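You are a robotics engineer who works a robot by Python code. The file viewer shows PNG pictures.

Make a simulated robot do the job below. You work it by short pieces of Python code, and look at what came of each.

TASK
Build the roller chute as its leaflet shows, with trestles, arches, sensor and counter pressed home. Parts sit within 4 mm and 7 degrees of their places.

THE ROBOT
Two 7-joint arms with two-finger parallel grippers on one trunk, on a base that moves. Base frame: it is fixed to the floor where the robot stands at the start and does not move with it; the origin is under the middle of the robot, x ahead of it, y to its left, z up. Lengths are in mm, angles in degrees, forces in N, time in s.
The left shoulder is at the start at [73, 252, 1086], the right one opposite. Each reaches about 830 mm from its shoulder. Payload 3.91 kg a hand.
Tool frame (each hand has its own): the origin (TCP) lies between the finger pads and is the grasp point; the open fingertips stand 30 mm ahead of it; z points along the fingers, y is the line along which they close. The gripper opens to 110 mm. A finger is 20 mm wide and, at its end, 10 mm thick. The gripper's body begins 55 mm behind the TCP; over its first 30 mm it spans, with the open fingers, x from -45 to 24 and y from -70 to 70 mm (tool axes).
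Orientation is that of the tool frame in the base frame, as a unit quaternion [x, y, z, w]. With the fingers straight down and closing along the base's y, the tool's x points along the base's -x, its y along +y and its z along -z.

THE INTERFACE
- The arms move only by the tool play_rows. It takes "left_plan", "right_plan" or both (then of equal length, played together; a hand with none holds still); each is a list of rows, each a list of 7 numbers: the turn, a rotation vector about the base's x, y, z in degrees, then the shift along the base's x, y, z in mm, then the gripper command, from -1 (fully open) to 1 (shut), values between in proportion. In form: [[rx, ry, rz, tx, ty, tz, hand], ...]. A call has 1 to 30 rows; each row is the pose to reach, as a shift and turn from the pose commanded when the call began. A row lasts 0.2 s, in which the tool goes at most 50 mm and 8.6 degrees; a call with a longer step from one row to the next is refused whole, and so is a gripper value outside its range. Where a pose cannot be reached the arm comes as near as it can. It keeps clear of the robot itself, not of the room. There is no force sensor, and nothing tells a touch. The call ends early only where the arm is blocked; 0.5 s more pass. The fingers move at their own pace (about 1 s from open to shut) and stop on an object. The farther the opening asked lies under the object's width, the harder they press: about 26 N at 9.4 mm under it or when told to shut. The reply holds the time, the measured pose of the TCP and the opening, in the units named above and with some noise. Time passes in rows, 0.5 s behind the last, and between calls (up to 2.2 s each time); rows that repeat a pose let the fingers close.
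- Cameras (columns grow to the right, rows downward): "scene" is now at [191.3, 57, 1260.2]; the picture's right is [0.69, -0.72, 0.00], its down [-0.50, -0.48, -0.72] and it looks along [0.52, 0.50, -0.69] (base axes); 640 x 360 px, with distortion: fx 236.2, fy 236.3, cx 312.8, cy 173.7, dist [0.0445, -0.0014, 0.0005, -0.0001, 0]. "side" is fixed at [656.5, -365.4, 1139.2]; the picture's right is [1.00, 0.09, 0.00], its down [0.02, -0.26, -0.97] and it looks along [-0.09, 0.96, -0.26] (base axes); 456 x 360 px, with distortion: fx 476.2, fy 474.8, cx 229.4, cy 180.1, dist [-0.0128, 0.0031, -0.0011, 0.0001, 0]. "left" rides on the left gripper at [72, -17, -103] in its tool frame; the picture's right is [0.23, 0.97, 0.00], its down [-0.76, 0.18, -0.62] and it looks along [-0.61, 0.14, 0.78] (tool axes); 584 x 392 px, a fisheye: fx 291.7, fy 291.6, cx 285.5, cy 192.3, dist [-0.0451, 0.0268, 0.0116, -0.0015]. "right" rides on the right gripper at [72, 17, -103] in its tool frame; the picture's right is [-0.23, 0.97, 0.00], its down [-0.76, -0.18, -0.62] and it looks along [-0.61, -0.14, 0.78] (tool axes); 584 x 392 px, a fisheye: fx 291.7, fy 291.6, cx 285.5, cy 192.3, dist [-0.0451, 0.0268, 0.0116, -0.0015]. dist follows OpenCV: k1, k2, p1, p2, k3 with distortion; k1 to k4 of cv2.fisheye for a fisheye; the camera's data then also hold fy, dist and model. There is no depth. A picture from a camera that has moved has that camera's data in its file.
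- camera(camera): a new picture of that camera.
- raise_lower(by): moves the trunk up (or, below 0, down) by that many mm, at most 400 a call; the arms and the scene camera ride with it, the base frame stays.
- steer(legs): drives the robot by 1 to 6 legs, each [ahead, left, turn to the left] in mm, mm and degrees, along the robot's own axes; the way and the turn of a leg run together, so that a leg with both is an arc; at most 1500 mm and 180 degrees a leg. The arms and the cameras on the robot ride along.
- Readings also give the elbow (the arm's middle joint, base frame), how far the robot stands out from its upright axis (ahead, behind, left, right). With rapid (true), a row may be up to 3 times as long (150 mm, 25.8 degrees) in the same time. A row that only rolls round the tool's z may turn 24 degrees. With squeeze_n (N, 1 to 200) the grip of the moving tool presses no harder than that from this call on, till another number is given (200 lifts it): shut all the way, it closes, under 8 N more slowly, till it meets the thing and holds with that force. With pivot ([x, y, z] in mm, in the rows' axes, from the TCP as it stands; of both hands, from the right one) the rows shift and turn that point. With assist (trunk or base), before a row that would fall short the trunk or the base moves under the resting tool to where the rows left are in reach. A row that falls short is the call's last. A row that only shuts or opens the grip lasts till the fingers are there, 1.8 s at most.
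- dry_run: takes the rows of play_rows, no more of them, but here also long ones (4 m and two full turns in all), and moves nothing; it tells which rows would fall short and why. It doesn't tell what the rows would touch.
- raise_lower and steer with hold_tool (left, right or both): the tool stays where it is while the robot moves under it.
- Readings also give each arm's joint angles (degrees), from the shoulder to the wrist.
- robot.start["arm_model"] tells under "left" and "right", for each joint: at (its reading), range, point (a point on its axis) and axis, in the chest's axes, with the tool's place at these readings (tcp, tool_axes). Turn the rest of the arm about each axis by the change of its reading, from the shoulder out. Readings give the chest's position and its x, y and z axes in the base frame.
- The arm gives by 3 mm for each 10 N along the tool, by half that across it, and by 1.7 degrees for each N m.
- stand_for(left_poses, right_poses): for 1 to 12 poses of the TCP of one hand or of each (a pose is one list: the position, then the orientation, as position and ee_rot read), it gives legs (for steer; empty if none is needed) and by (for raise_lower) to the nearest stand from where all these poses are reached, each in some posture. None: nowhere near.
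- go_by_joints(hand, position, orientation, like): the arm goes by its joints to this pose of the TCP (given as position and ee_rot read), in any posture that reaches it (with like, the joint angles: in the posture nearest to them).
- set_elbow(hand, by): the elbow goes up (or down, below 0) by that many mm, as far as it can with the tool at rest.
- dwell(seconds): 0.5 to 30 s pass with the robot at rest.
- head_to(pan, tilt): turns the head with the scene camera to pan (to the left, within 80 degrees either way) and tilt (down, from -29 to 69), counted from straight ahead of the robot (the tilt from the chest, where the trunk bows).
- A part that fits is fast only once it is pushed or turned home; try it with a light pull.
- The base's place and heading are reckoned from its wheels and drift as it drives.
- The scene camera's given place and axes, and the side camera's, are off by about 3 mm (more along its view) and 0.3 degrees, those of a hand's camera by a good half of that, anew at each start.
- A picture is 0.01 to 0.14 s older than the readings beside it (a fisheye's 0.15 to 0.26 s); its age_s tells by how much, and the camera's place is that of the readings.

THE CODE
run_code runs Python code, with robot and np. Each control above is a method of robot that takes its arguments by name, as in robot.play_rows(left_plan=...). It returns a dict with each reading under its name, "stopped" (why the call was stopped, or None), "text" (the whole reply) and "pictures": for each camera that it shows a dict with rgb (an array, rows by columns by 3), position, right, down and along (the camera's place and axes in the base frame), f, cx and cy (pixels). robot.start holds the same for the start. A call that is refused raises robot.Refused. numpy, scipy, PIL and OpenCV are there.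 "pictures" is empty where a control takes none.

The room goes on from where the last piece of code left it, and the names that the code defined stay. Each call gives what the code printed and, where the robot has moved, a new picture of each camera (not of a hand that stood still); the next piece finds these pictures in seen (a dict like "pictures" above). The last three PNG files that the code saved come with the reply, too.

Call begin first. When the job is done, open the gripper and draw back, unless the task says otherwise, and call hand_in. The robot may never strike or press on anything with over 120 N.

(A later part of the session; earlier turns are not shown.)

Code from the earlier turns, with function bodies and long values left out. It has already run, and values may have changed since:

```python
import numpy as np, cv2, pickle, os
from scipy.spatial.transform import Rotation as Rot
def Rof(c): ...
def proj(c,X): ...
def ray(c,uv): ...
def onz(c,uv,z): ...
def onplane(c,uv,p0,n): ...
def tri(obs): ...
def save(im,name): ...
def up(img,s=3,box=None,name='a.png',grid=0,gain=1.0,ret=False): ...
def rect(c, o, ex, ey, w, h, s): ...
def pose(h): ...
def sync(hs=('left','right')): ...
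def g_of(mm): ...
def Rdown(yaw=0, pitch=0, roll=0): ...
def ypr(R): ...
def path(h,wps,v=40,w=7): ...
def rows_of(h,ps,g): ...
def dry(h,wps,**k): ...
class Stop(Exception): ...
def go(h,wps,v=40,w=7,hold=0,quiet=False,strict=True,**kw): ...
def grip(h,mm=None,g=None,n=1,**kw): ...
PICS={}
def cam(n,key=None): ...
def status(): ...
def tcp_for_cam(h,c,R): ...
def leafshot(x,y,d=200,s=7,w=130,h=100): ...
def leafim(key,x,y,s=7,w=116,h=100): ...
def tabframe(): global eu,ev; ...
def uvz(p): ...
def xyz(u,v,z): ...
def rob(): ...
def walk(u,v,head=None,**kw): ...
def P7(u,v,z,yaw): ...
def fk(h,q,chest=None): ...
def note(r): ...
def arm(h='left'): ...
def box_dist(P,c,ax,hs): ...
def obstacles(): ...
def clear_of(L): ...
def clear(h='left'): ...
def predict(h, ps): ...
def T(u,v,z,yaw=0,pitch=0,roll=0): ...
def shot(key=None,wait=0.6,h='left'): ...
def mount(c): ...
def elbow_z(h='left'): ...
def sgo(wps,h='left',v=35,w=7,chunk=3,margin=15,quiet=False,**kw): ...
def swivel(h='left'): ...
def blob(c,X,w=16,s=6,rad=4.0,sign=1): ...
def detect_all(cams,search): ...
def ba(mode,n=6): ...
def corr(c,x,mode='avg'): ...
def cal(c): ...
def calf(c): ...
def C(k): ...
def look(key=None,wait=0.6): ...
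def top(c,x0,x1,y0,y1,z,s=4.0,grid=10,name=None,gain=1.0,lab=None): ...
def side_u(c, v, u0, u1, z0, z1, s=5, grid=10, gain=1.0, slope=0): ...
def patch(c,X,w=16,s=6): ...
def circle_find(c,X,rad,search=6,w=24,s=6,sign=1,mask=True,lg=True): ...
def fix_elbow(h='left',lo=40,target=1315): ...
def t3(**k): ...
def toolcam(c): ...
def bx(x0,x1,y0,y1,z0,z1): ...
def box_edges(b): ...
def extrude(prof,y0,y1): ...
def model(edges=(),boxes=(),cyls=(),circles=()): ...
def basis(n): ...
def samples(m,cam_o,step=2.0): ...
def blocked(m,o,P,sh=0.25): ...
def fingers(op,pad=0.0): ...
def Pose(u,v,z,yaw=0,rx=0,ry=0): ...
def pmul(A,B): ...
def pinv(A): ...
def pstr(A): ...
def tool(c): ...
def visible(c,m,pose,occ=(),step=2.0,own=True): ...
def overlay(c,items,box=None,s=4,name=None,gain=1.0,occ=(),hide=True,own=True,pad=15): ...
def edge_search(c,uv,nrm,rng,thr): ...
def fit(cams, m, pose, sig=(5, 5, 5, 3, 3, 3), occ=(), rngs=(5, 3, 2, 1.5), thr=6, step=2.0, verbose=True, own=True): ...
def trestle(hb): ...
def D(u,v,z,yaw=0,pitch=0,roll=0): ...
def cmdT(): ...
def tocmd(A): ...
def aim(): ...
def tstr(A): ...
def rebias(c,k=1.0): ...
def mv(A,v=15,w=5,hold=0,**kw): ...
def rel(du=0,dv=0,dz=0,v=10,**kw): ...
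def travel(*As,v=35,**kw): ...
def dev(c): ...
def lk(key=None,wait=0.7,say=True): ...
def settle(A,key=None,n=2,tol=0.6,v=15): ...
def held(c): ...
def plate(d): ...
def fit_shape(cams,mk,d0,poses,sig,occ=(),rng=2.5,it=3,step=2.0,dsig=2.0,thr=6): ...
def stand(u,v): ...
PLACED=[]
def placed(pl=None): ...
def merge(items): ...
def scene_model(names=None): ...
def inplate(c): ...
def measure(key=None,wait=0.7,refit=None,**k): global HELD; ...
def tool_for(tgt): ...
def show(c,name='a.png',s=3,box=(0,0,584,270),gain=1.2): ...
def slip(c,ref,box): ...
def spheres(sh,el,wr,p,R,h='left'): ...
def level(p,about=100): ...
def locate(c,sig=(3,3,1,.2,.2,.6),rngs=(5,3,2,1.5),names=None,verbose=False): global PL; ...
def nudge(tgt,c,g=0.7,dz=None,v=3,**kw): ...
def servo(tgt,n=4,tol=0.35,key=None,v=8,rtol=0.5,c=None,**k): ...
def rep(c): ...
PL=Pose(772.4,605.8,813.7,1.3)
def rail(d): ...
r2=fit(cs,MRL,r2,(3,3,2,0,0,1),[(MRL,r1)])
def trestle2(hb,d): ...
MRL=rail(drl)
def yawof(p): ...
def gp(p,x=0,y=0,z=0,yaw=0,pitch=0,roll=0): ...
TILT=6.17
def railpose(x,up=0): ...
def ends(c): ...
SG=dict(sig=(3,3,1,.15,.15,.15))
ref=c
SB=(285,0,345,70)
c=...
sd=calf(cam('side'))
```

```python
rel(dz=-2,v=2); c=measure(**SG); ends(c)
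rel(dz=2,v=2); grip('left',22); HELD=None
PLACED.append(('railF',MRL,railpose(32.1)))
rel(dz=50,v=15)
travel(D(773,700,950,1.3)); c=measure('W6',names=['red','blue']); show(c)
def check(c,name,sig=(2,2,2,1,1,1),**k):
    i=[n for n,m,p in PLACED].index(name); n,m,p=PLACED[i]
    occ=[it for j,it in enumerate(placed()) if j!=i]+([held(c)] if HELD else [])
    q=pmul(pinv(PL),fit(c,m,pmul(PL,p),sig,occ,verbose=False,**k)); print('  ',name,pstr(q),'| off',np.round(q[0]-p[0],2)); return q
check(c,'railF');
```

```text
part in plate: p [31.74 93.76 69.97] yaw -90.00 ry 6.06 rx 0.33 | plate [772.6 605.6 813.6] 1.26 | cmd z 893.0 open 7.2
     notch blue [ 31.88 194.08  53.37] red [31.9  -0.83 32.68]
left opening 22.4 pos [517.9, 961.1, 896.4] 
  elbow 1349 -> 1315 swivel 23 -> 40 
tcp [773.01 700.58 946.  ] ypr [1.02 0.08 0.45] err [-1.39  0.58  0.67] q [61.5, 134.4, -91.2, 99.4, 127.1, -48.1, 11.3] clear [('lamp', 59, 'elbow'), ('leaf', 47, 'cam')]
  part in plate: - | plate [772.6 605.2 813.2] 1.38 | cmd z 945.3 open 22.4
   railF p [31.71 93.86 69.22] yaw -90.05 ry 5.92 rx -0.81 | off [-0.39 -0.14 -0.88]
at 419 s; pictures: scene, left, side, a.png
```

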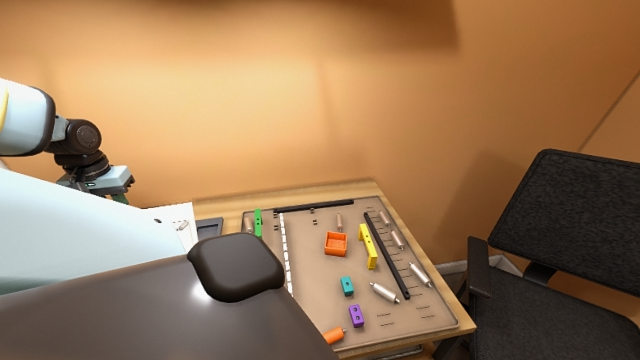

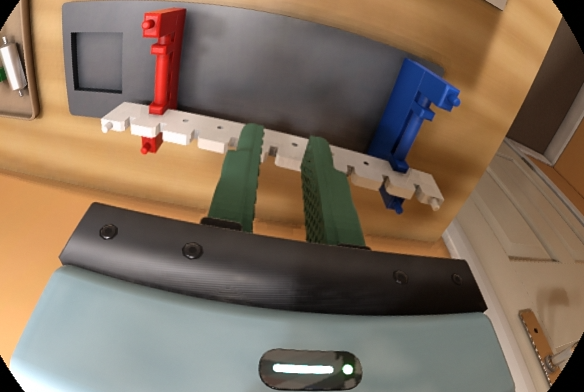

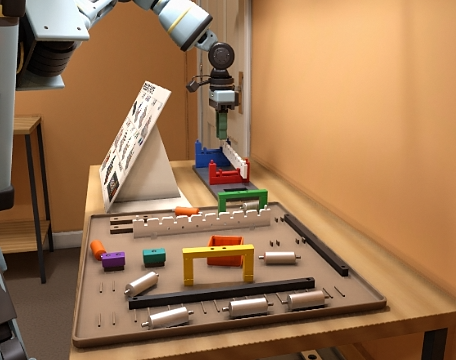

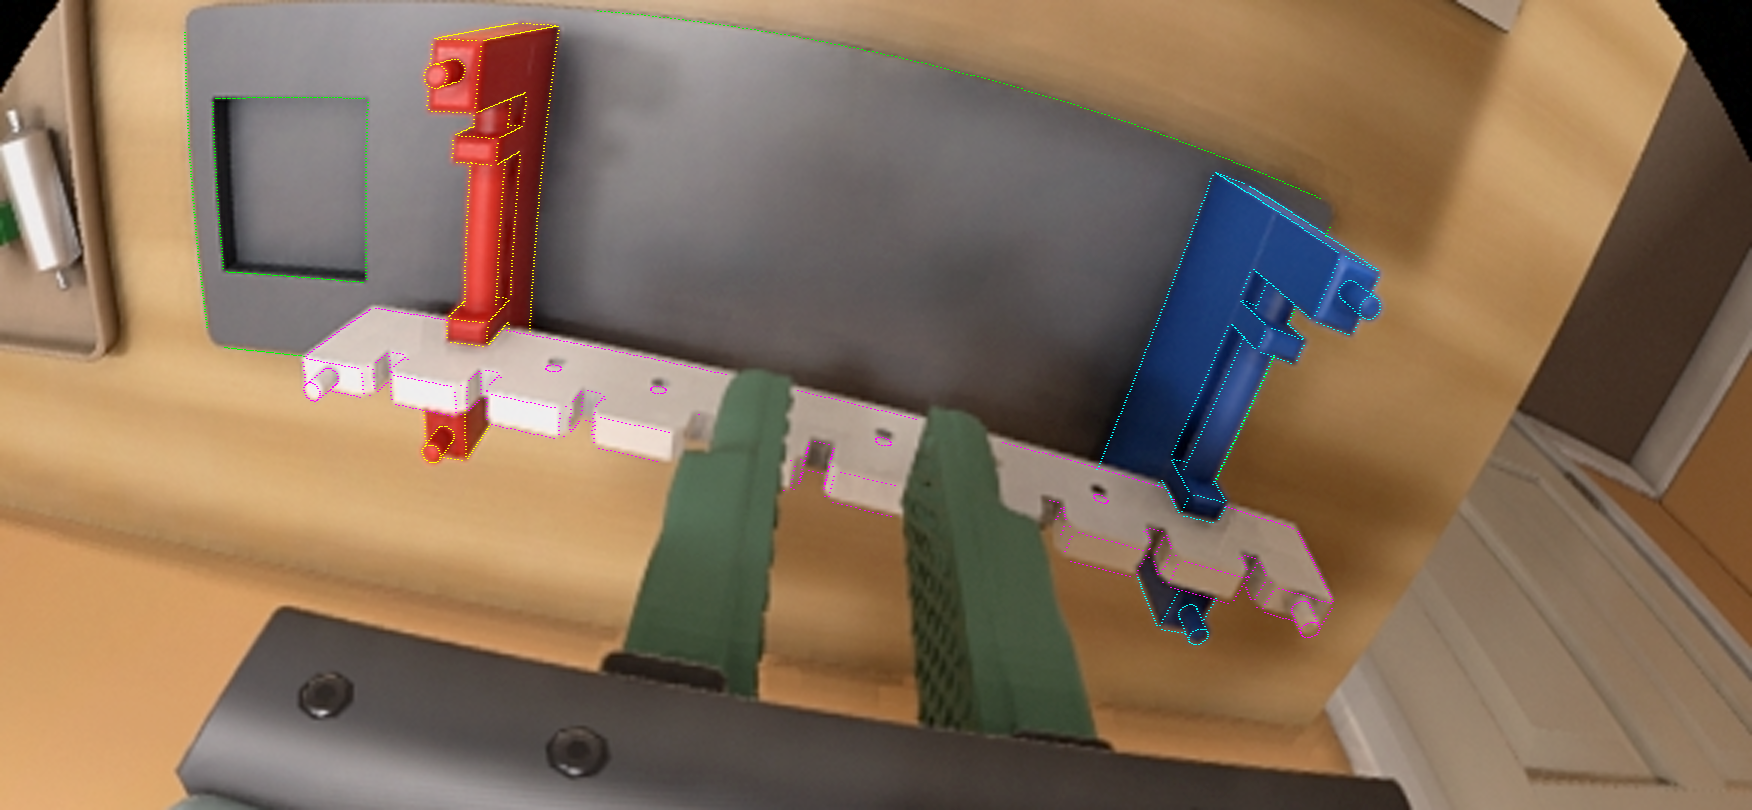

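```python
TILT=6.03
def railpose(x,up=0): return Pose(x,93.9,69.7+up,-90,0,TILT)
MRL['circles']=[(c_+[0,0,-1.4],n,r) for c_,n,r in MRL['circles']]
PLACED[2]=('railF',MRL,railpose(31.9))
def back_to_tray(*more,z=955): travel(D(773,470,z,0),D(765,340,z,0),*more)
grip('left',19)
back_to_tray(D(680,290,950,0),gp(r2,-42,0,85))
c=settle(gp(r2,-42,0,55),'X0',n=1); r2=fit(c,MRL,r2,(2,2,.5,0,0,1))
c=settle(gp(r2,-42,0,13),'X1',n=1,v=8); r2b=fit(c,MRL,r2,(2,2,.5,0,0,1)); print(pstr(pmul(pinv(tool(c)),r2b)))
overlay(c,[(MRL,r2b)],box=(150,0,450,260),s=4,name='a.png');
```

```text
left opening 19.3 pos [505.4, 911.6, 945.6] 
  elbow 1345 -> 1323 swivel 37 -> 45 
  elbow 1249 -> 1318 swivel 67 -> 48 
tcp [610.61 301.89 923.6 ] ypr [ 1.38 -0.25 -0.07] err [-1.88  1.3   2.08] q [0.6, 131.3, -6.0, 135.0, 98.4, -40.2, 109.4] clear [('lamp', 29, 'elbow'), ('leaf', 41, 'cam')]
  settled p [610.09 300.38 891.52] ypr [ 1.39  0.25 -0.13] dev [-0.16 -0.98 -0.57] [-0.12 -0.25  0.14] n 1
fit p [652.75 302.46 837.41] yaw 1.38 ry 0.00 rx -0.00 | n 302 med 0.25 dx [ 0.51  0.18  0.33 -0.    0.    0.14] sd [0.23 0.15 0.41 0.   0.   0.11]
  settled p [610.48 300.7  850.59] ypr [ 1.4  -0.31 -0.  ] dev [-0.28 -0.75  0.17] [-0.01  0.31  0.02] n 1
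fit p [651.34 301.62 837.75] yaw 1.31 ry 0.00 rx -0.00 | n 252 med 0.24 dx [-1.43 -0.81  0.34 -0.    0.   -0.07] sd [0.17 0.15 0.38 0.   0.   0.11]
p [-40.94  -0.08  12.61] yaw -179.91 ry 0.31 rx -180.00
at 435 s; pictures: scene, left, side, a.png
```

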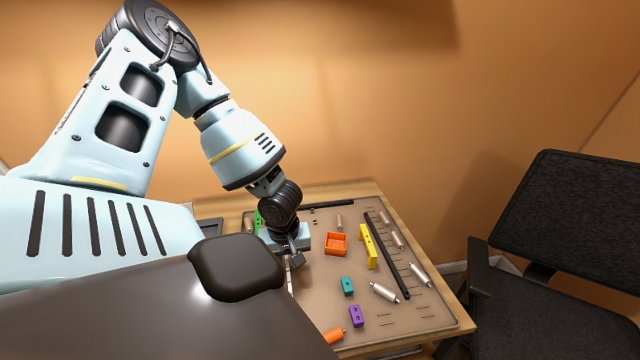

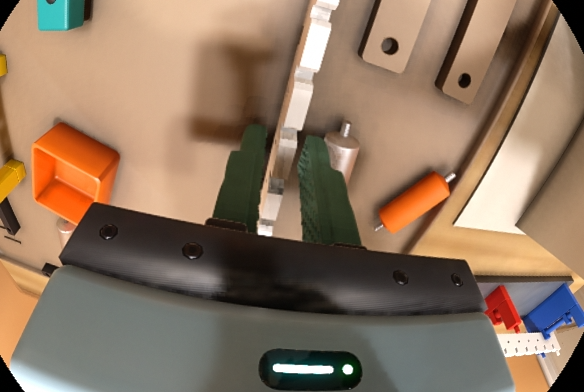

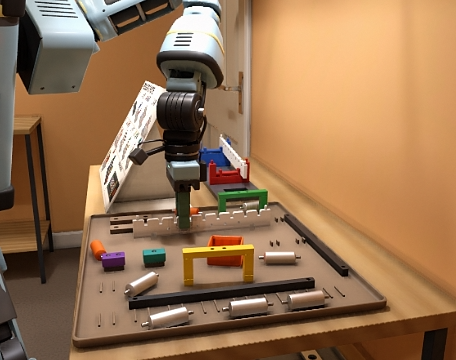

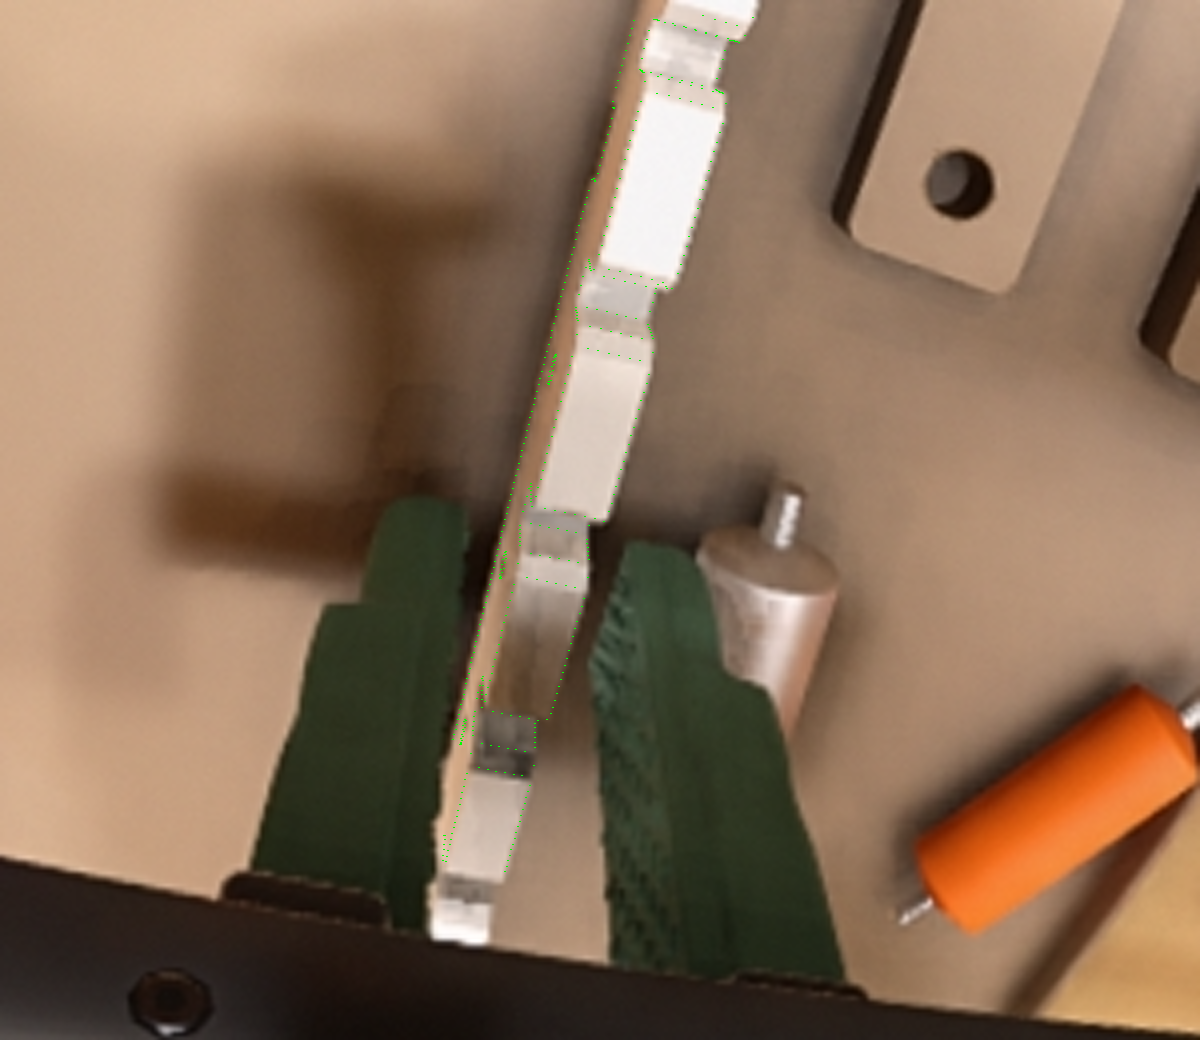

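```python
grip('left',g=1,n=2)
c=lk('X2'); p3=fit(c,MRL,r2b,(1,1,.3,.3,.3,1)); H=pmul(pinv(tool(c)),p3); print(pstr(H)); HELD=(MRL,H); ref=c
rel(dz=20,v=5); rel(dz=85,dv=-20,v=20); c=lk('X3'); p=fit(c,MRL,held(c)[1],(1,1,.3,.5,.5,1)); H2=pmul(pinv(tool(c)),p); print(pstr(H2))
HELD=(MRL,((H[0]+H2[0])/2,Rot.concatenate([H[1],H2[1]]).mean()))
travel(D(690,240,965,-45),D(750,280,965,-89),D(760,420,965,-89),D(755,640,965,-89),v=30)
travel(tool_for(railpose(-30.5,52)),v=25)
c=look('X4'); locate(c,(4,4,1,.2,.2,.3),(8,4,2,1.5),verbose=True); rebias(c); print(pstr(inplate(c))); show(c); print(clear())
```

```text
left opening 7.4 pos [480.7, 483.3, 849.7] 
  tool p [610.5  300.8  850.53] ypr [ 1.4  -0.31  0.06] dev [-0.12 -0.28  0.03] [0.06 0.16 0.  ] open 7.4
fit p [651.34 301.75 837.8 ] yaw 1.17 ry 0.05 rx 0.00 | n 171 med 0.17 dx [ 0.01  0.13  0.05  0.    0.05 -0.14] sd [0.16 0.23 0.28 0.19 0.27 0.16]
p [-40.92  -0.05  12.51] yaw -179.77 ry 0.26 rx 179.94
  tool p [610.58 281.62 954.86] ypr [ 1.44 -0.37 -0.01] dev [-0.04  0.55 -0.64] [-0.01  0.21  0.05] open 7.4
fit p [651.39 282.55 942.16] yaw 1.20 ry 0.24 rx -0.15 | n 144 med 0.19 dx [-0.02 -0.04  0.06 -0.08  0.13 -0.01] sd [0.15 0.27 0.28 0.37 0.38 0.18]
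p [-40.91  -0.09  12.44] yaw -179.76 ry 0.13 rx 179.86
  elbow 1356 -> 1321 swivel 43 -> 53 
  elbow 1221 -> 1307 swivel 75 -> 52 
  elbow 1347 -> 1318 swivel 42 -> 51 
tcp [755.22 640.92 963.8 ] ypr [-89.11   0.16  -0.03] err [-1.66  0.97  0.16] q [67.4, 136.6, -84.2, 109.6, 116.3, -54.0, -63.0] clear [('lamp', 48, 'elbow'), ('leaf', 79, 'upper')]
tcp [740.05 739.24 950.7 ] ypr [-88.24  -6.3    0.24] err [-0.65  1.56  0.39] q [69.7, 139.8, -95.2, 104.2, 112.9, -52.3, -71.7] clear [('leaf', 70, 'fore')]
fit p [772.38 606.25 812.96] yaw 1.24 ry 0.12 rx 0.02 | n 414 med 0.28 dx [-0.16  1.02 -0.17  0.02  0.12 -0.14] sd [0.33 0.18 0.54 0.14 0.17 0.12]
p [-30.11  93.96 121.37] yaw -89.72 ry 6.14 rx 0.14
{'lamp': (126, 'elbow'), 'leaflet': (70, 'fore'), 'stand': (82, 'finger'), 'wall': (150, 'body')}
at 457 s; pictures: scene, left, side, a.png
```

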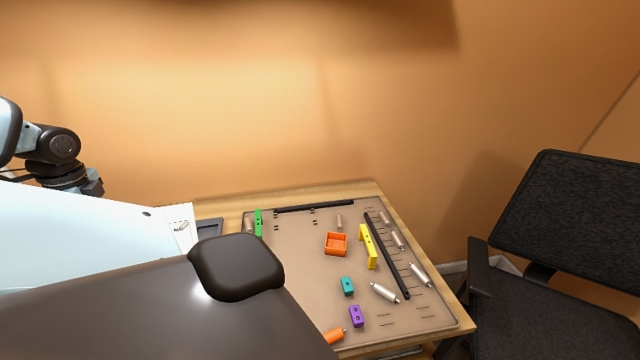

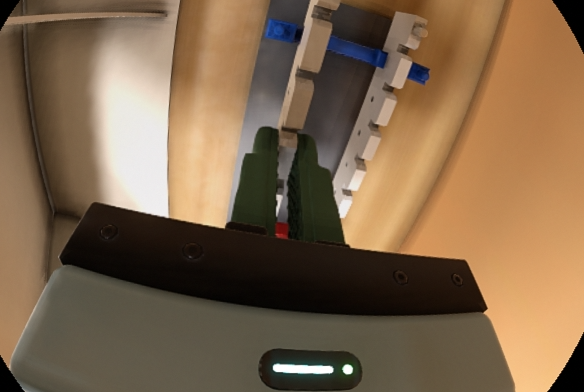

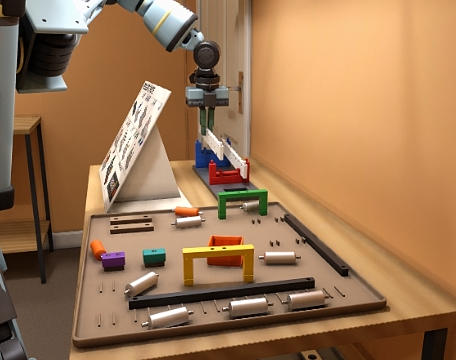

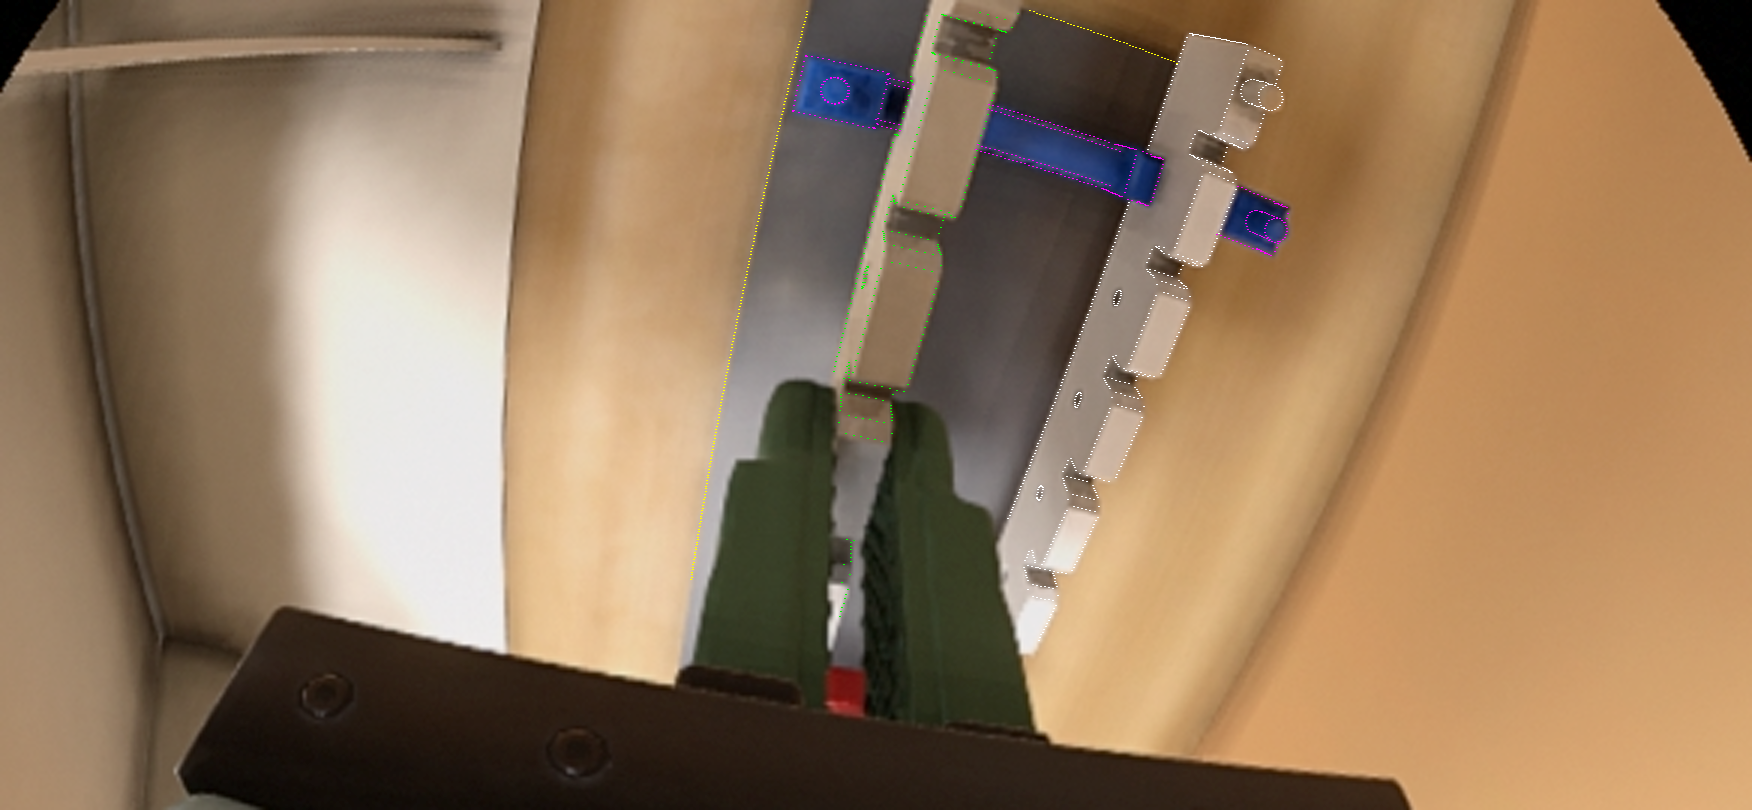

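```python
HELD=(MRL,(HELD[1][0],Rot.from_euler('ZYX',[180.12,0.2,179.9],degrees=True)))
c=servo(railpose(-30.3,38),n=2,tol=0.7,**SG); ends(c)
rel(dz=-20,v=5); c=measure(**SG); ends(c); ref=c
c=servo(railpose(-32.15,16),c=c,tol=0.3,**SG); ends(c); show(c,box=(180,0,480,200),s=5); print(clear())
sd=calf(cam('side')); up(sd,10,(185,110,265,200),'b.png')
```

```text
part in plate: p [-30.42  94.02 107.34] yaw -90.11 ry 6.25 rx -0.01 | plate [772.9 606.1 813.1] 1.2 | cmd z 936.6 open 7.4
     notch blue [-30.22 194.39  91.08] red [-30.61  -0.44  69.72]
  part in plate: p [-30.17  93.89  88.21] yaw -90.11 ry 6.24 rx 0.00 | plate [771.7 605.5 813.1] 1.2 | cmd z 916.6 open 7.4
     notch blue [-29.98 194.26  71.92] red [-30.35  -0.58  50.62]
  part in plate: p [-31.85  94.38  85.34] yaw -90.04 ry 6.29 rx 0.07 | plate [772.9 606.4 813. ] 1.18 | cmd z 914.1 open 7.4
  part in plate: p [-31.75  93.48  85.15] yaw -89.97 ry 6.33 rx 0.06 | plate [772.  605.2 813. ] 1.21 | cmd z 914.4 open 7.4
  part in plate: p [-32.14  93.72  86.02] yaw -89.95 ry 6.22 rx 0.13 | plate [771.8 605.2 813.1] 1.2 | cmd z 915.0 open 7.4
     notch blue [-32.16 194.08  69.69] red [-32.    -0.76  48.46]
{'lamp': (125, 'elbow'), 'leaflet': (46, 'fore'), 'stand': (62, 'finger'), 'wall': (152, 'body')}
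at 464 s; pictures: scene, left, side, a.png, b.png
```

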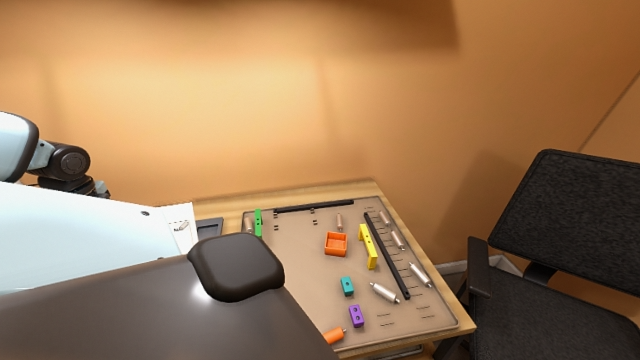

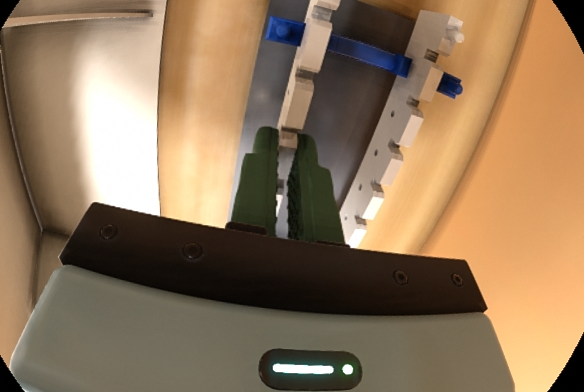

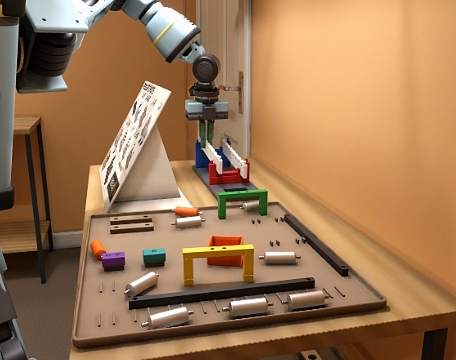

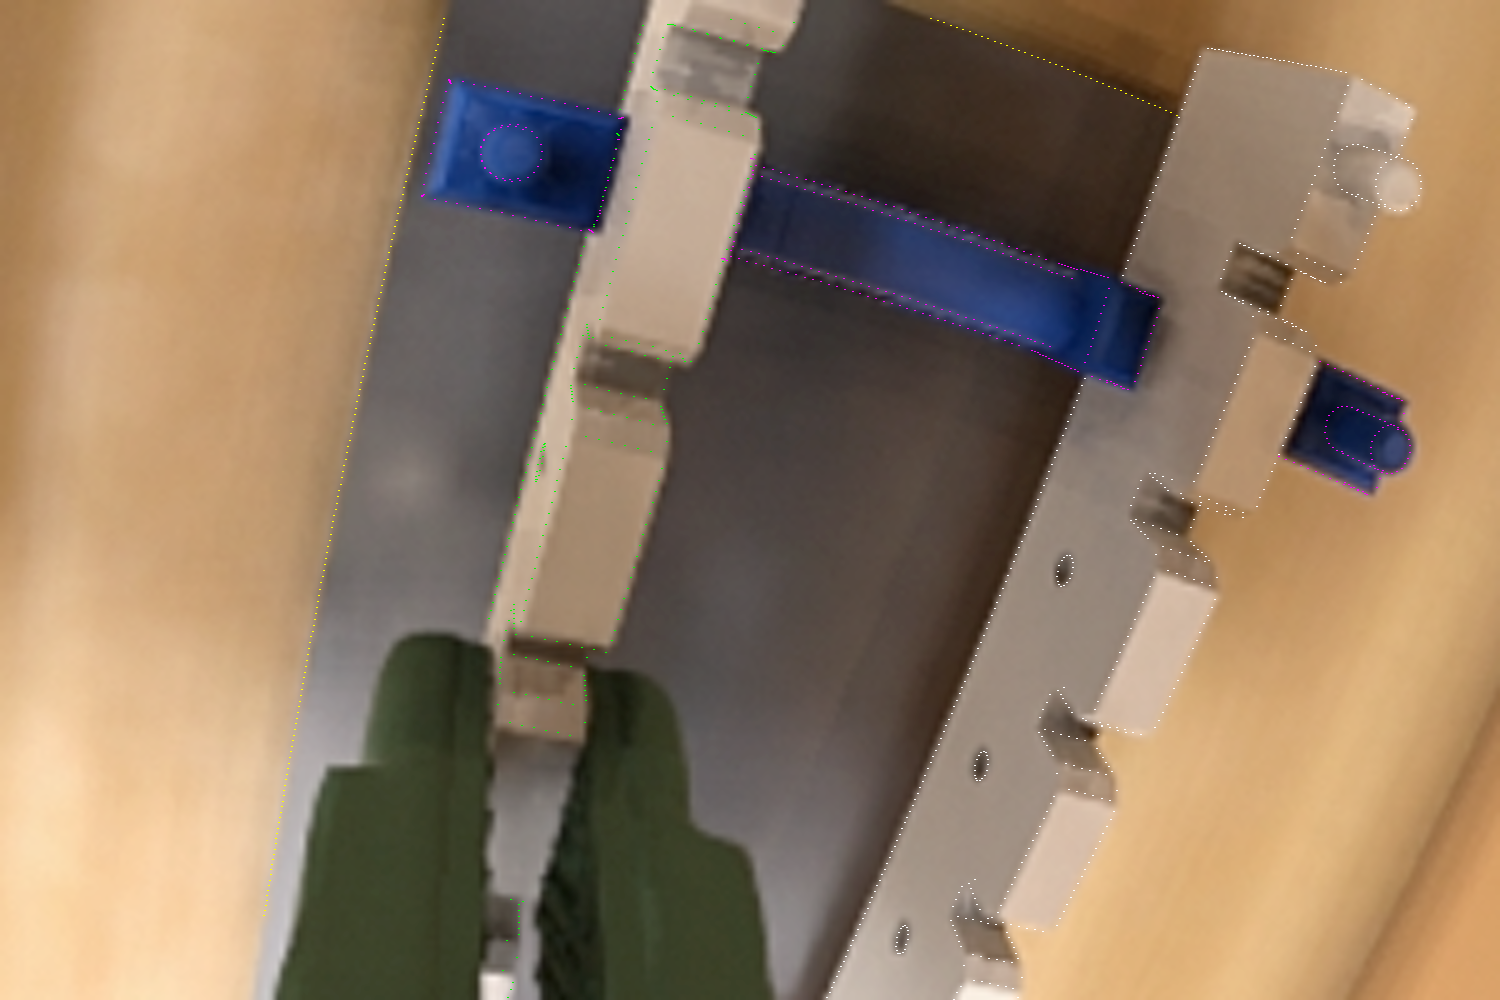

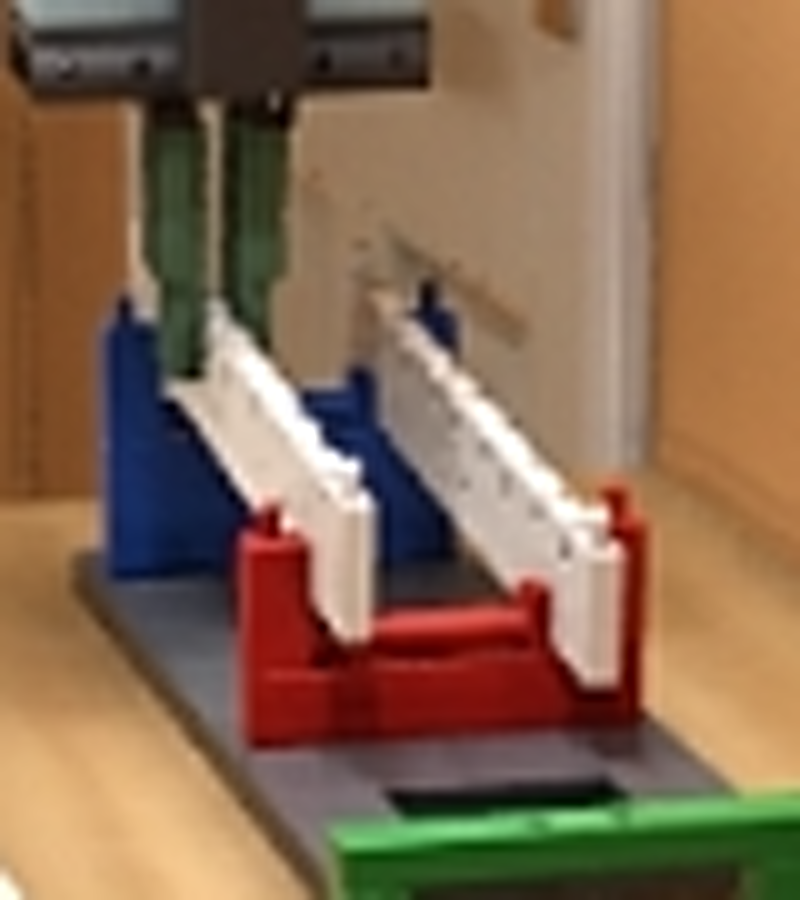

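```python
for dz in(-4,-4,-3,-3,-2,-1.5):
    rel(dz=dz,v=2); c=measure(**SG); ends(c); s=slip(c,ref,SB); print('   slip',s)
    if np.abs(s[0]).max()>1.2: break
print(clear()); sd=calf(cam('side')); up(sd,10,(185,110,265,200),'b.png')
```

```text
part in plate: p [-31.98  93.97  82.18] yaw -90.03 ry 6.20 rx 0.02 | plate [772.3 605.7 813.1] 1.26 | cmd z 911.0 open 7.4
     notch blue [-31.91 194.33  65.81] red [-32.02  -0.53  44.66]
   slip (array([0., 0.]), 0.97)
  part in plate: p [-32.01  94.1   77.96] yaw -90.07 ry 6.26 rx 0.00 | plate [772.9 605.6 813.2] 1.25 | cmd z 907.0 open 7.4
     notch blue [-31.88 194.48  61.71] red [-32.13  -0.36  40.34]
   slip (array([0.25, 0.  ]), 0.95)
  part in plate: p [-31.79  94.11  75.5 ] yaw -90.07 ry 6.20 rx -0.05 | plate [772.5 606.5 812.9] 1.28 | cmd z 904.0 open 7.4
     notch blue [-31.69 194.46  59.15] red [-31.93  -0.39  37.98]
   slip (array([0.25, 0.  ]), 0.93)
  part in plate: p [-31.88  94.21  72.25] yaw -90.11 ry 6.15 rx 0.04 | plate [772.  605.8 812.9] 1.22 | cmd z 901.0 open 7.4
     notch blue [-31.66 194.55  55.81] red [-32.04  -0.32  34.81]
   slip (array([0.25, 0.  ]), 0.91)
  part in plate: p [-32.29  94.19  69.91] yaw -89.97 ry 6.17 rx 0.10 | plate [772.5 606.4 813.2] 1.22 | cmd z 899.0 open 7.4
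     notch blue [-32.3  194.54  53.5 ] red [-32.2   -0.32  32.43]
   slip (array([0.25, 0.  ]), 0.88)
  part in plate: p [-32.19  94.24  69.7 ] yaw -89.96 ry 6.07 rx 0.09 | plate [772.3 606.3 813. ] 1.21 | cmd z 897.5 open 7.4
     notch blue [-32.21 194.55  53.12] red [-32.09  -0.35  32.39]
   slip (array([0.25, 0.  ]), 0.87)
{'lamp': (126, 'elbow'), 'leaflet': (35, 'fore'), 'stand': (56, 'finger'), 'wall': (153, 'body')}
at 472 s; pictures: scene, left, side, b.png
```

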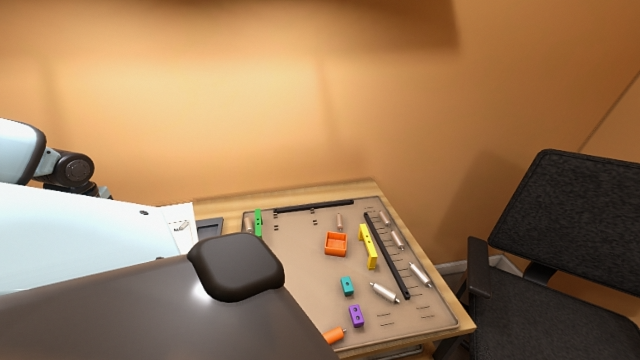

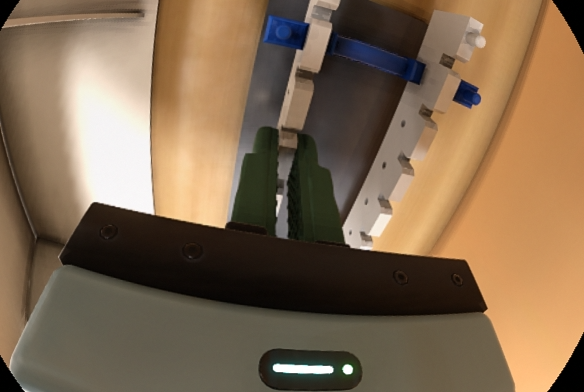

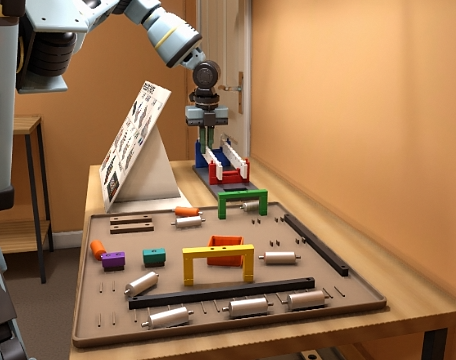

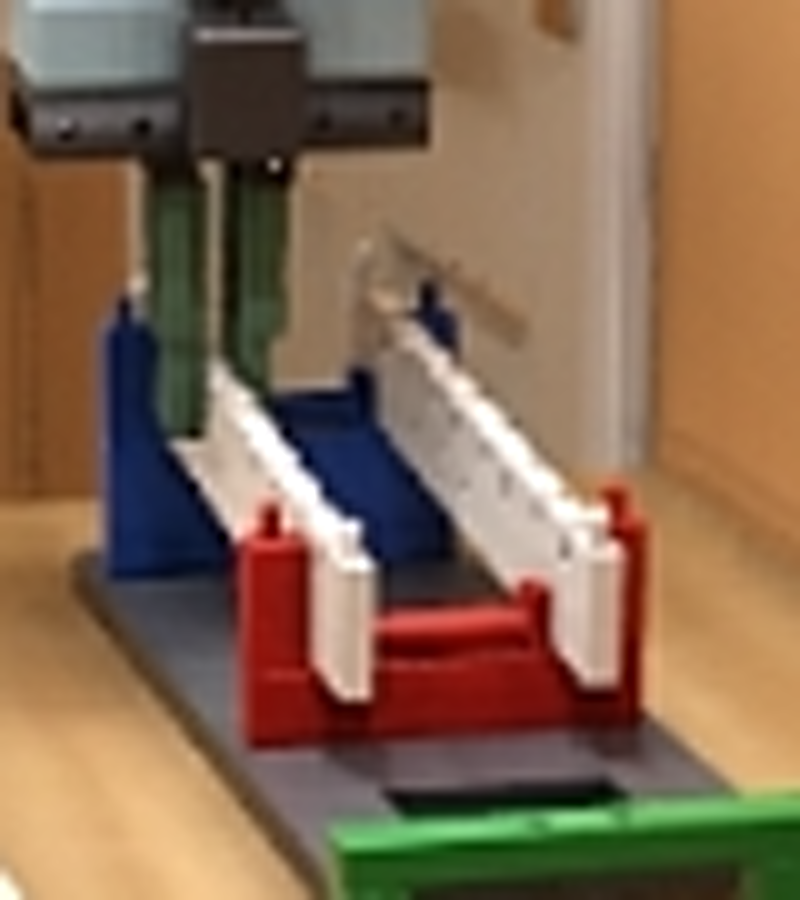

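```python
rel(dz=-1.5,v=2); rel(dz=2,v=2); grip('left',22); HELD=None
PLACED.append(('railN',MRL,railpose(-32.1)))
rel(dz=55,v=15)
travel(D(775,700,955,1.3)); c=measure('X5',names=['red','blue']); show(c)
check(c,'railF');check(c,'railN')
grip('left',60)
back_to_tray(D(740,350,950,0)); c=lk('Y0')
travel(D(660,330,935,0)); c=lk('Y1')
travel(D(740,120,935,0)); c=lk('Y2')
travel(D(690,10,935,0)); c=lk('Y3')
travel(D(560,40,935,0)); c=lk('Y4')
travel(D(500,190,935,0)); c=lk('Y5')
save(np.vstack([np.hstack([PICS[f'Y{i}']['rgb'][:270] for i in r]) for r in((0,1,2),(3,4,5))]),'b.png')
```

```text
left opening 22.8 pos [457.7, 938.1, 899.5] 
tcp [774.86 698.57 954.8 ] ypr [ 1.27 -0.29 -0.3 ] err [-1.69  0.05  2.1 ] q [54.2, 134.7, -90.0, 98.7, 136.3, -45.5, 5.3] clear [('lamp', 76, 'elbow'), ('leaf', 44, 'cam')]
  part in plate: - | plate [772.3 604.9 813.9] 1.34 | cmd z 952.7 open 22.8
   railF p [31.67 93.89 69.68] yaw -89.99 ry 5.98 rx -0.62 | off [-0.23 -0.01 -0.02]
   railN p [-32.26  94.48  69.62] yaw -90.00 ry 5.98 rx -0.23 | off [-0.16  0.58 -0.08]
left opening 60.6 pos [506.7, 912.0, 955.0] 
  elbow 1362 -> 1313 swivel 27 -> 48 
  elbow 1231 -> 1311 swivel 71 -> 49 
tcp [740.44 350.14 948.6 ] ypr [-0.26 -0.09  0.13] err [-1.97  0.35  0.58] q [18.5, 120.7, -22.4, 115.7, 109.9, -53.2, 74.3] clear [('lamp', 52, 'elbow'), ('leaf', 42, 'cam')]
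  tool p [739.93 350.62 949.68] ypr [-0.19 -0.02  0.2 ] dev [-0.07  0.62 -0.32] [ 0.2   0.02 -0.19] open 60.6
tcp [660.51 333.11 934.  ] ypr [-0.26  0.04  0.23] err [-1.89  3.32  0.98] q [12.6, 124.7, -17.0, 129.7, 102.1, -46.7, 93.1] clear [('lamp', 42, 'elbow'), ('leaf', 61, 'fore')]
  tool p [660.36 332.23 934.39] ypr [-0.19 -0.08  0.16] dev [ 0.36  2.23 -0.61] [ 0.16  0.08 -0.19] open 60.6
tcp [739.46 120.68 933.9 ] ypr [-0.26 -0.19  0.26] err [-2.94  0.89  0.88] q [-33.7, 137.1, 30.9, 84.3, 120.4, -59.7, 80.7] clear [('lamp', 59, 'elbow')]
  tool p [738.92 120.61 933.61] ypr [-0.2  -0.06  0.12] dev [-1.08  0.61 -1.39] [ 0.12  0.06 -0.2 ] open 60.6
  elbow 1242 -> 1263 swivel 55 -> 44 
tcp [690.56  10.27 934.9 ] ypr [-0.14  0.04  0.23] err [-1.84  0.48  1.88] q [-52.5, 146.7, 60.3, 67.2, 109.0, -73.8, 88.3] clear []
  tool p [690.14  10.17 934.8 ] ypr [-0.19 -0.06  0.12] dev [ 0.14  0.17 -0.2 ] [ 0.13  0.06 -0.19] open 60.6
  elbow 1203 -> 1201 swivel 65 -> 65 
  elbow 1220 -> 1226 swivel 65 -> 62 
tcp [560.87  41.14 933.3 ] ypr [-0.14  0.02  0.11] err [-1.54  1.35  0.28] q [-45.7, 146.7, 57.1, 95.2, 105.2, -67.6, 114.0] clear []
  tool p [560.19  40.64 933.9 ] ypr [-0.18 -0.05  0.15] dev [ 0.19  0.64 -1.1 ] [ 0.15  0.05 -0.18] open 60.6
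  elbow 1236 -> 1238 swivel 63 -> 63 
tcp [502.5  190.82 934.2 ] ypr [-0.14  0.02  0.11] err [0.1  1.03 1.18] q [-36.1, 131.6, 50.0, 131.8, 93.2, -64.8, 135.9] clear []
  tool p [501.49 189.02 934.72] ypr [-0.14  0.01  0.11] dev [ 1.49 -0.98 -0.28] [ 0.11 -0.01 -0.14] open 60.6
at 507 s; pictures: scene, left, side, a.png, b.png
```

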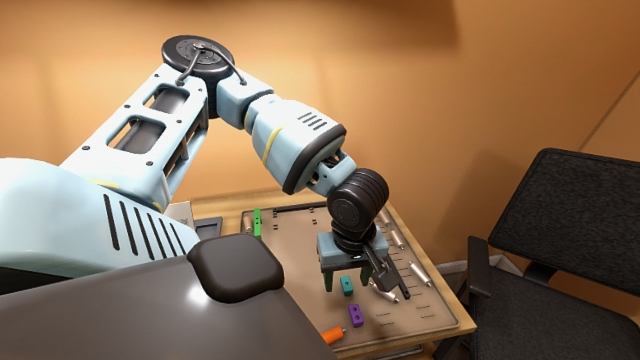

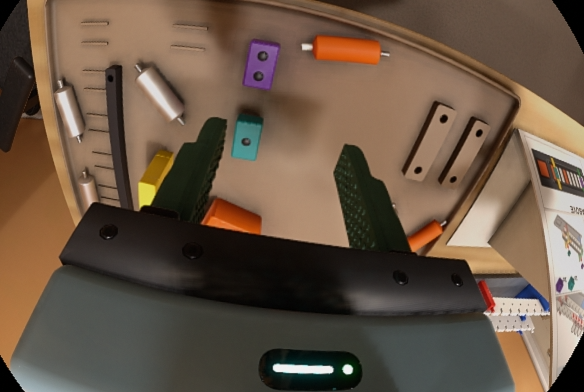

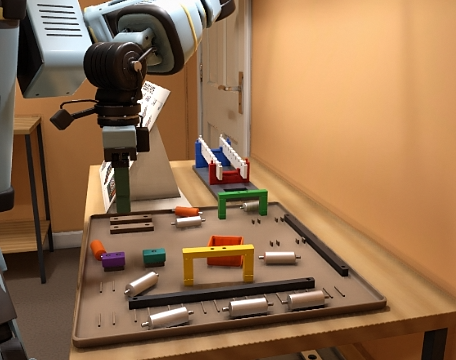

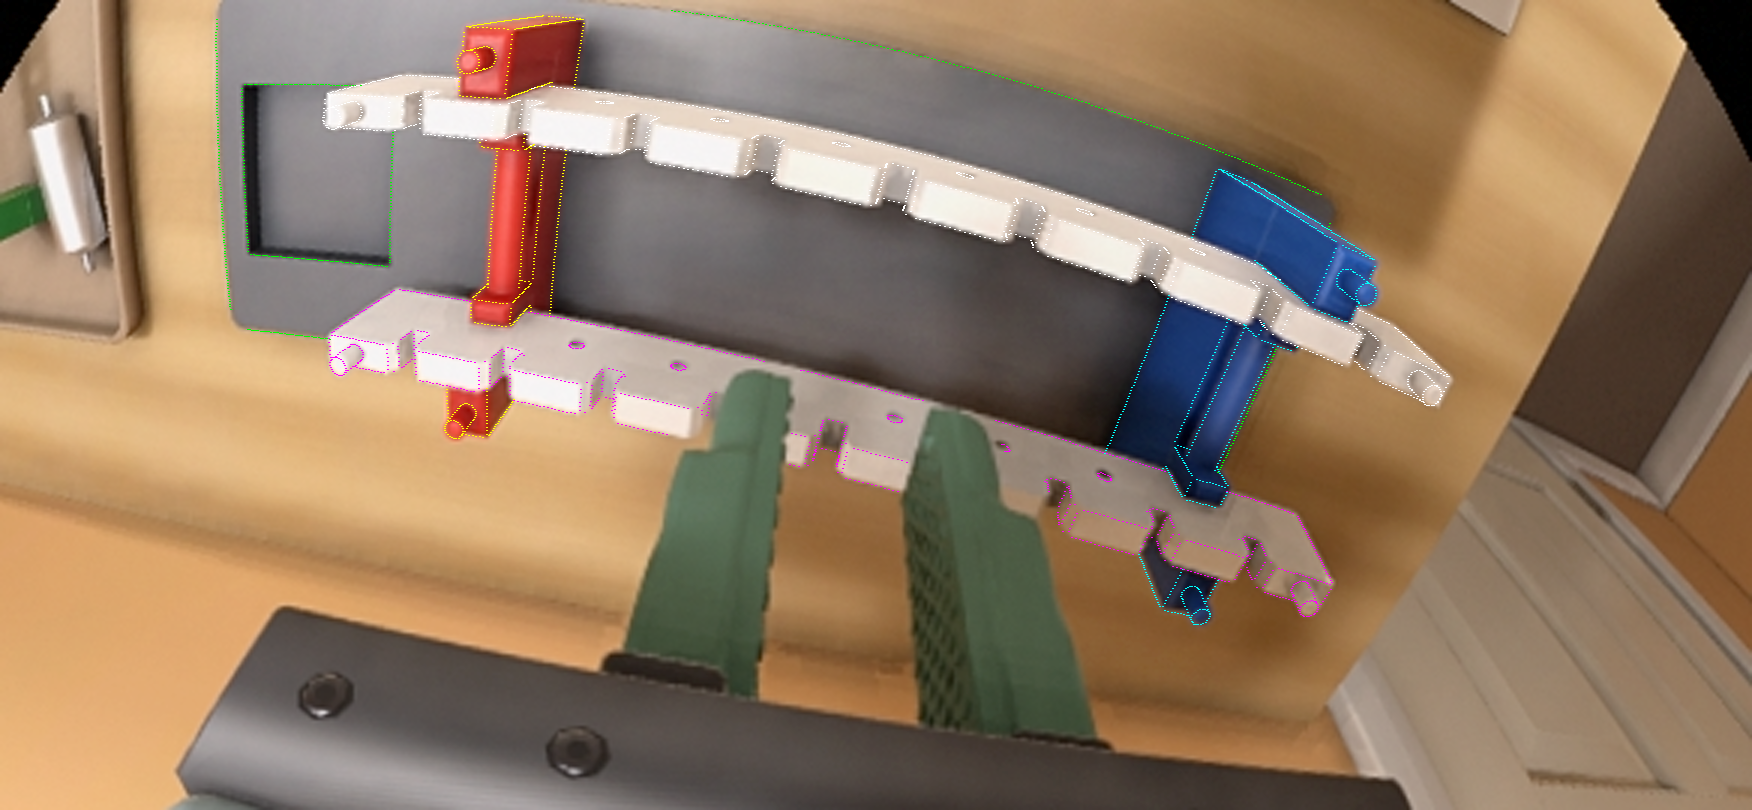

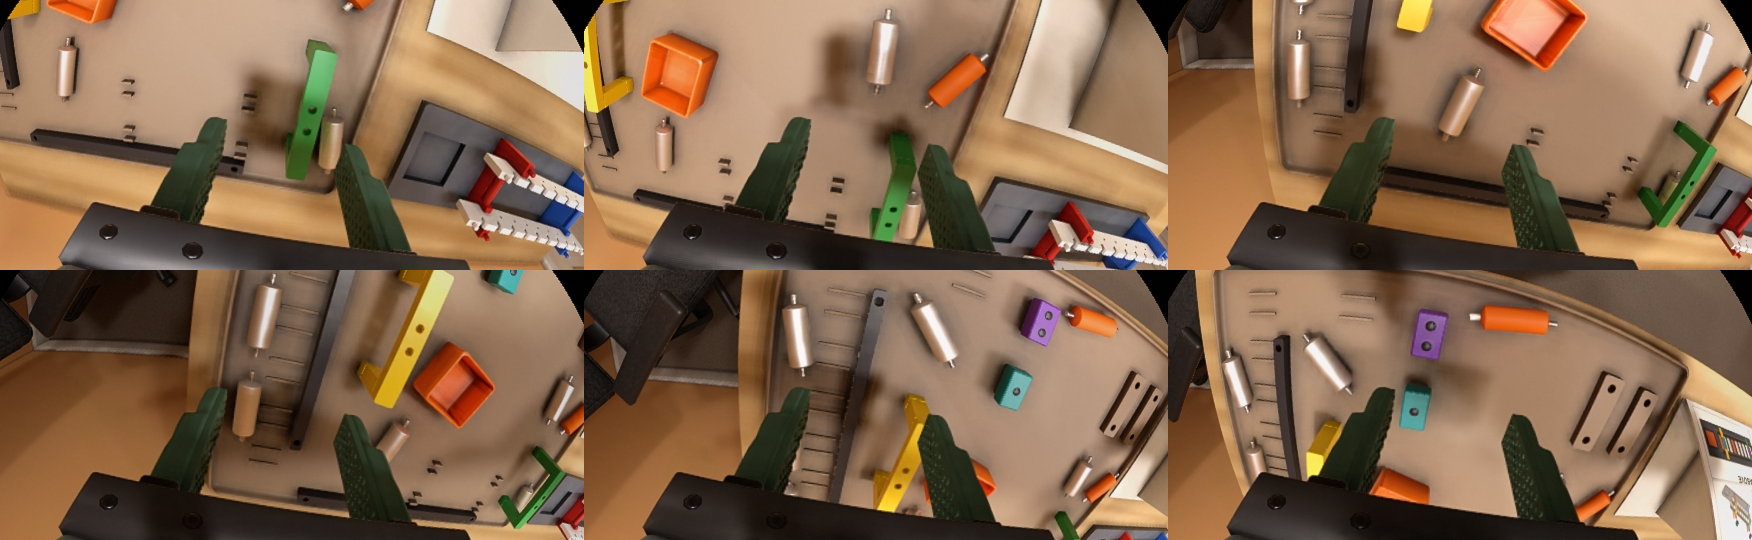

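```python
PLACED[2]=('railF',MRL,Pose(31.8,93.9,69.65,-90,0,6.0)); PLACED[3]=('railN',MRL,Pose(-32.2,94.4,69.65,-90,0,6.0))
def roller(d):
    r,L,a,LA=d
    return model(cyls=[((-L,0,0),(L,0,0),r),((L,0,0),(LA,0,0),a),((-LA,0,0),(-L,0,0),a)])
dro=[10,25.5,2.5,35]; MO=roller(dro)
ZR=813
RO={'w1':(Pose(627,332,ZR,6),['Y1','Y2']),'w2':(Pose(750,130,ZR,-12),['Y2','Y0','Y1']),'w3':(Pose(521,86,ZR,42.7),['Y4','Y5']),'w4':(Pose(549,-20,ZR,13.6),['Y4','Y5']),
'w5':(Pose(656,-14,ZR,0),['Y3']),'w6':(Pose(738,-16,ZR,-4),['Y3','Y2']),'w7':(Pose(783,402,ZR,10),['Y0']),'o1':(Pose(634,396,ZR,-30),['Y1','Y2']),'o2':(Pose(455,230,ZR,-78),['Y5','Y4'])}
ims=[]
for k,(p,ks) in RO.items():
    cs=[C(a) for a in ks]; print(k,end=' '); p=fit(cs,MO,p,(4,4,1,0,0,6),rngs=(7,4,2,1.5),step=1.2); RO[k]=(p,ks)
    uv=proj(cs[0],p[0]); x,y=int(np.clip(uv[0],50,534)),int(max(uv[1],50)); ims.append(overlay(cs[0],[(MO,p)],box=(x-50,y-50,x+50,y+50),s=3.5))
save(np.vstack([np.hstack(ims[:5]),np.hstack(ims[5:]+[ims[0]*0])]),'a.png')
cc=[(C(ks[0]),p) for k,(p,ks) in RO.items() if k!='w7']
dro,_=fit_shape([a for a,b in cc],roller,dro,[b for a,b in cc],(2,2,.3,0,0,3),dsig=1,step=1.0,rng=2)
```

```text
w1 fit p [627.48 330.8  813.43] yaw 4.99 ry -0.00 rx -0.00 | n 372 med 0.60 dx [ 0.35 -1.24  0.43 -0.   -0.   -1.01] sd [0.26 0.28 0.46 0.   0.   0.68]
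w2 fit p [749.38 131.38 809.79] yaw -11.39 ry 0.00 rx 0.00 | n 697 med 0.63 dx [-0.89  1.22 -3.21 -0.    0.    0.61] sd [0.31 0.17 0.37 0.   0.   0.54]
w3 fit p [519.88  86.82 810.6 ] yaw 43.88 ry -0.00 rx 0.00 | n 377 med 0.97 dx [-0.27  1.36 -2.4   0.   -0.    1.18] sd [0.28 0.36 0.65 0.   0.   0.66]
w4 fit p [549.67 -17.44 811.62] yaw 14.59 ry 0.00 rx -0.00 | n 440 med 0.60 dx [ 1.25  2.33 -1.38 -0.    0.    0.99] sd [0.26 0.35 0.63 0.   0.   0.78]
w5 fit p [657.59 -12.95 812.93] yaw -4.68 ry -0.00 rx 0.00 | n 169 med 0.68 dx [ 1.59  1.05 -0.07 -0.   -0.   -4.68] sd [0.31 0.29 0.98 0.   0.   0.78]
w6 fit p [739.21 -12.09 812.75] yaw 1.48 ry 0.00 rx 0.00 | n 417 med 0.40 dx [ 0.93  3.98 -0.25 -0.    0.    5.48] sd [0.32 0.19 0.56 0.   0.   0.54]
w7 fit p [784.42 406.07 813.04] yaw 12.51 ry 0.00 rx 0.00 | n 202 med 0.41 dx [ 2.11  3.77  0.04 -0.    0.    2.51] sd [0.61 0.32 0.98 0.   0.   0.78]
o1 fit p [632.32 399.82 811.96] yaw -30.40 ry -0.00 rx -0.00 | n 419 med 0.44 dx [-3.36  2.47 -1.04 -0.   -0.   -0.4 ] sd [0.27 0.32 0.51 0.   0.   0.64]
o2 fit p [454.94 228.22 812.06] yaw -78.31 ry -0.00 rx 0.00 | n 480 med 0.51 dx [ 1.73 -0.43 -0.94 -0.   -0.   -0.31] sd [0.3  0.16 0.62 0.   0.   0.41]
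[ 9.87 25.23  2.01 34.88]
[ 9.83 24.92  1.68 34.8 ]
[ 9.83 24.59  1.46 34.77]
at 507 s; pictures: a.png
```

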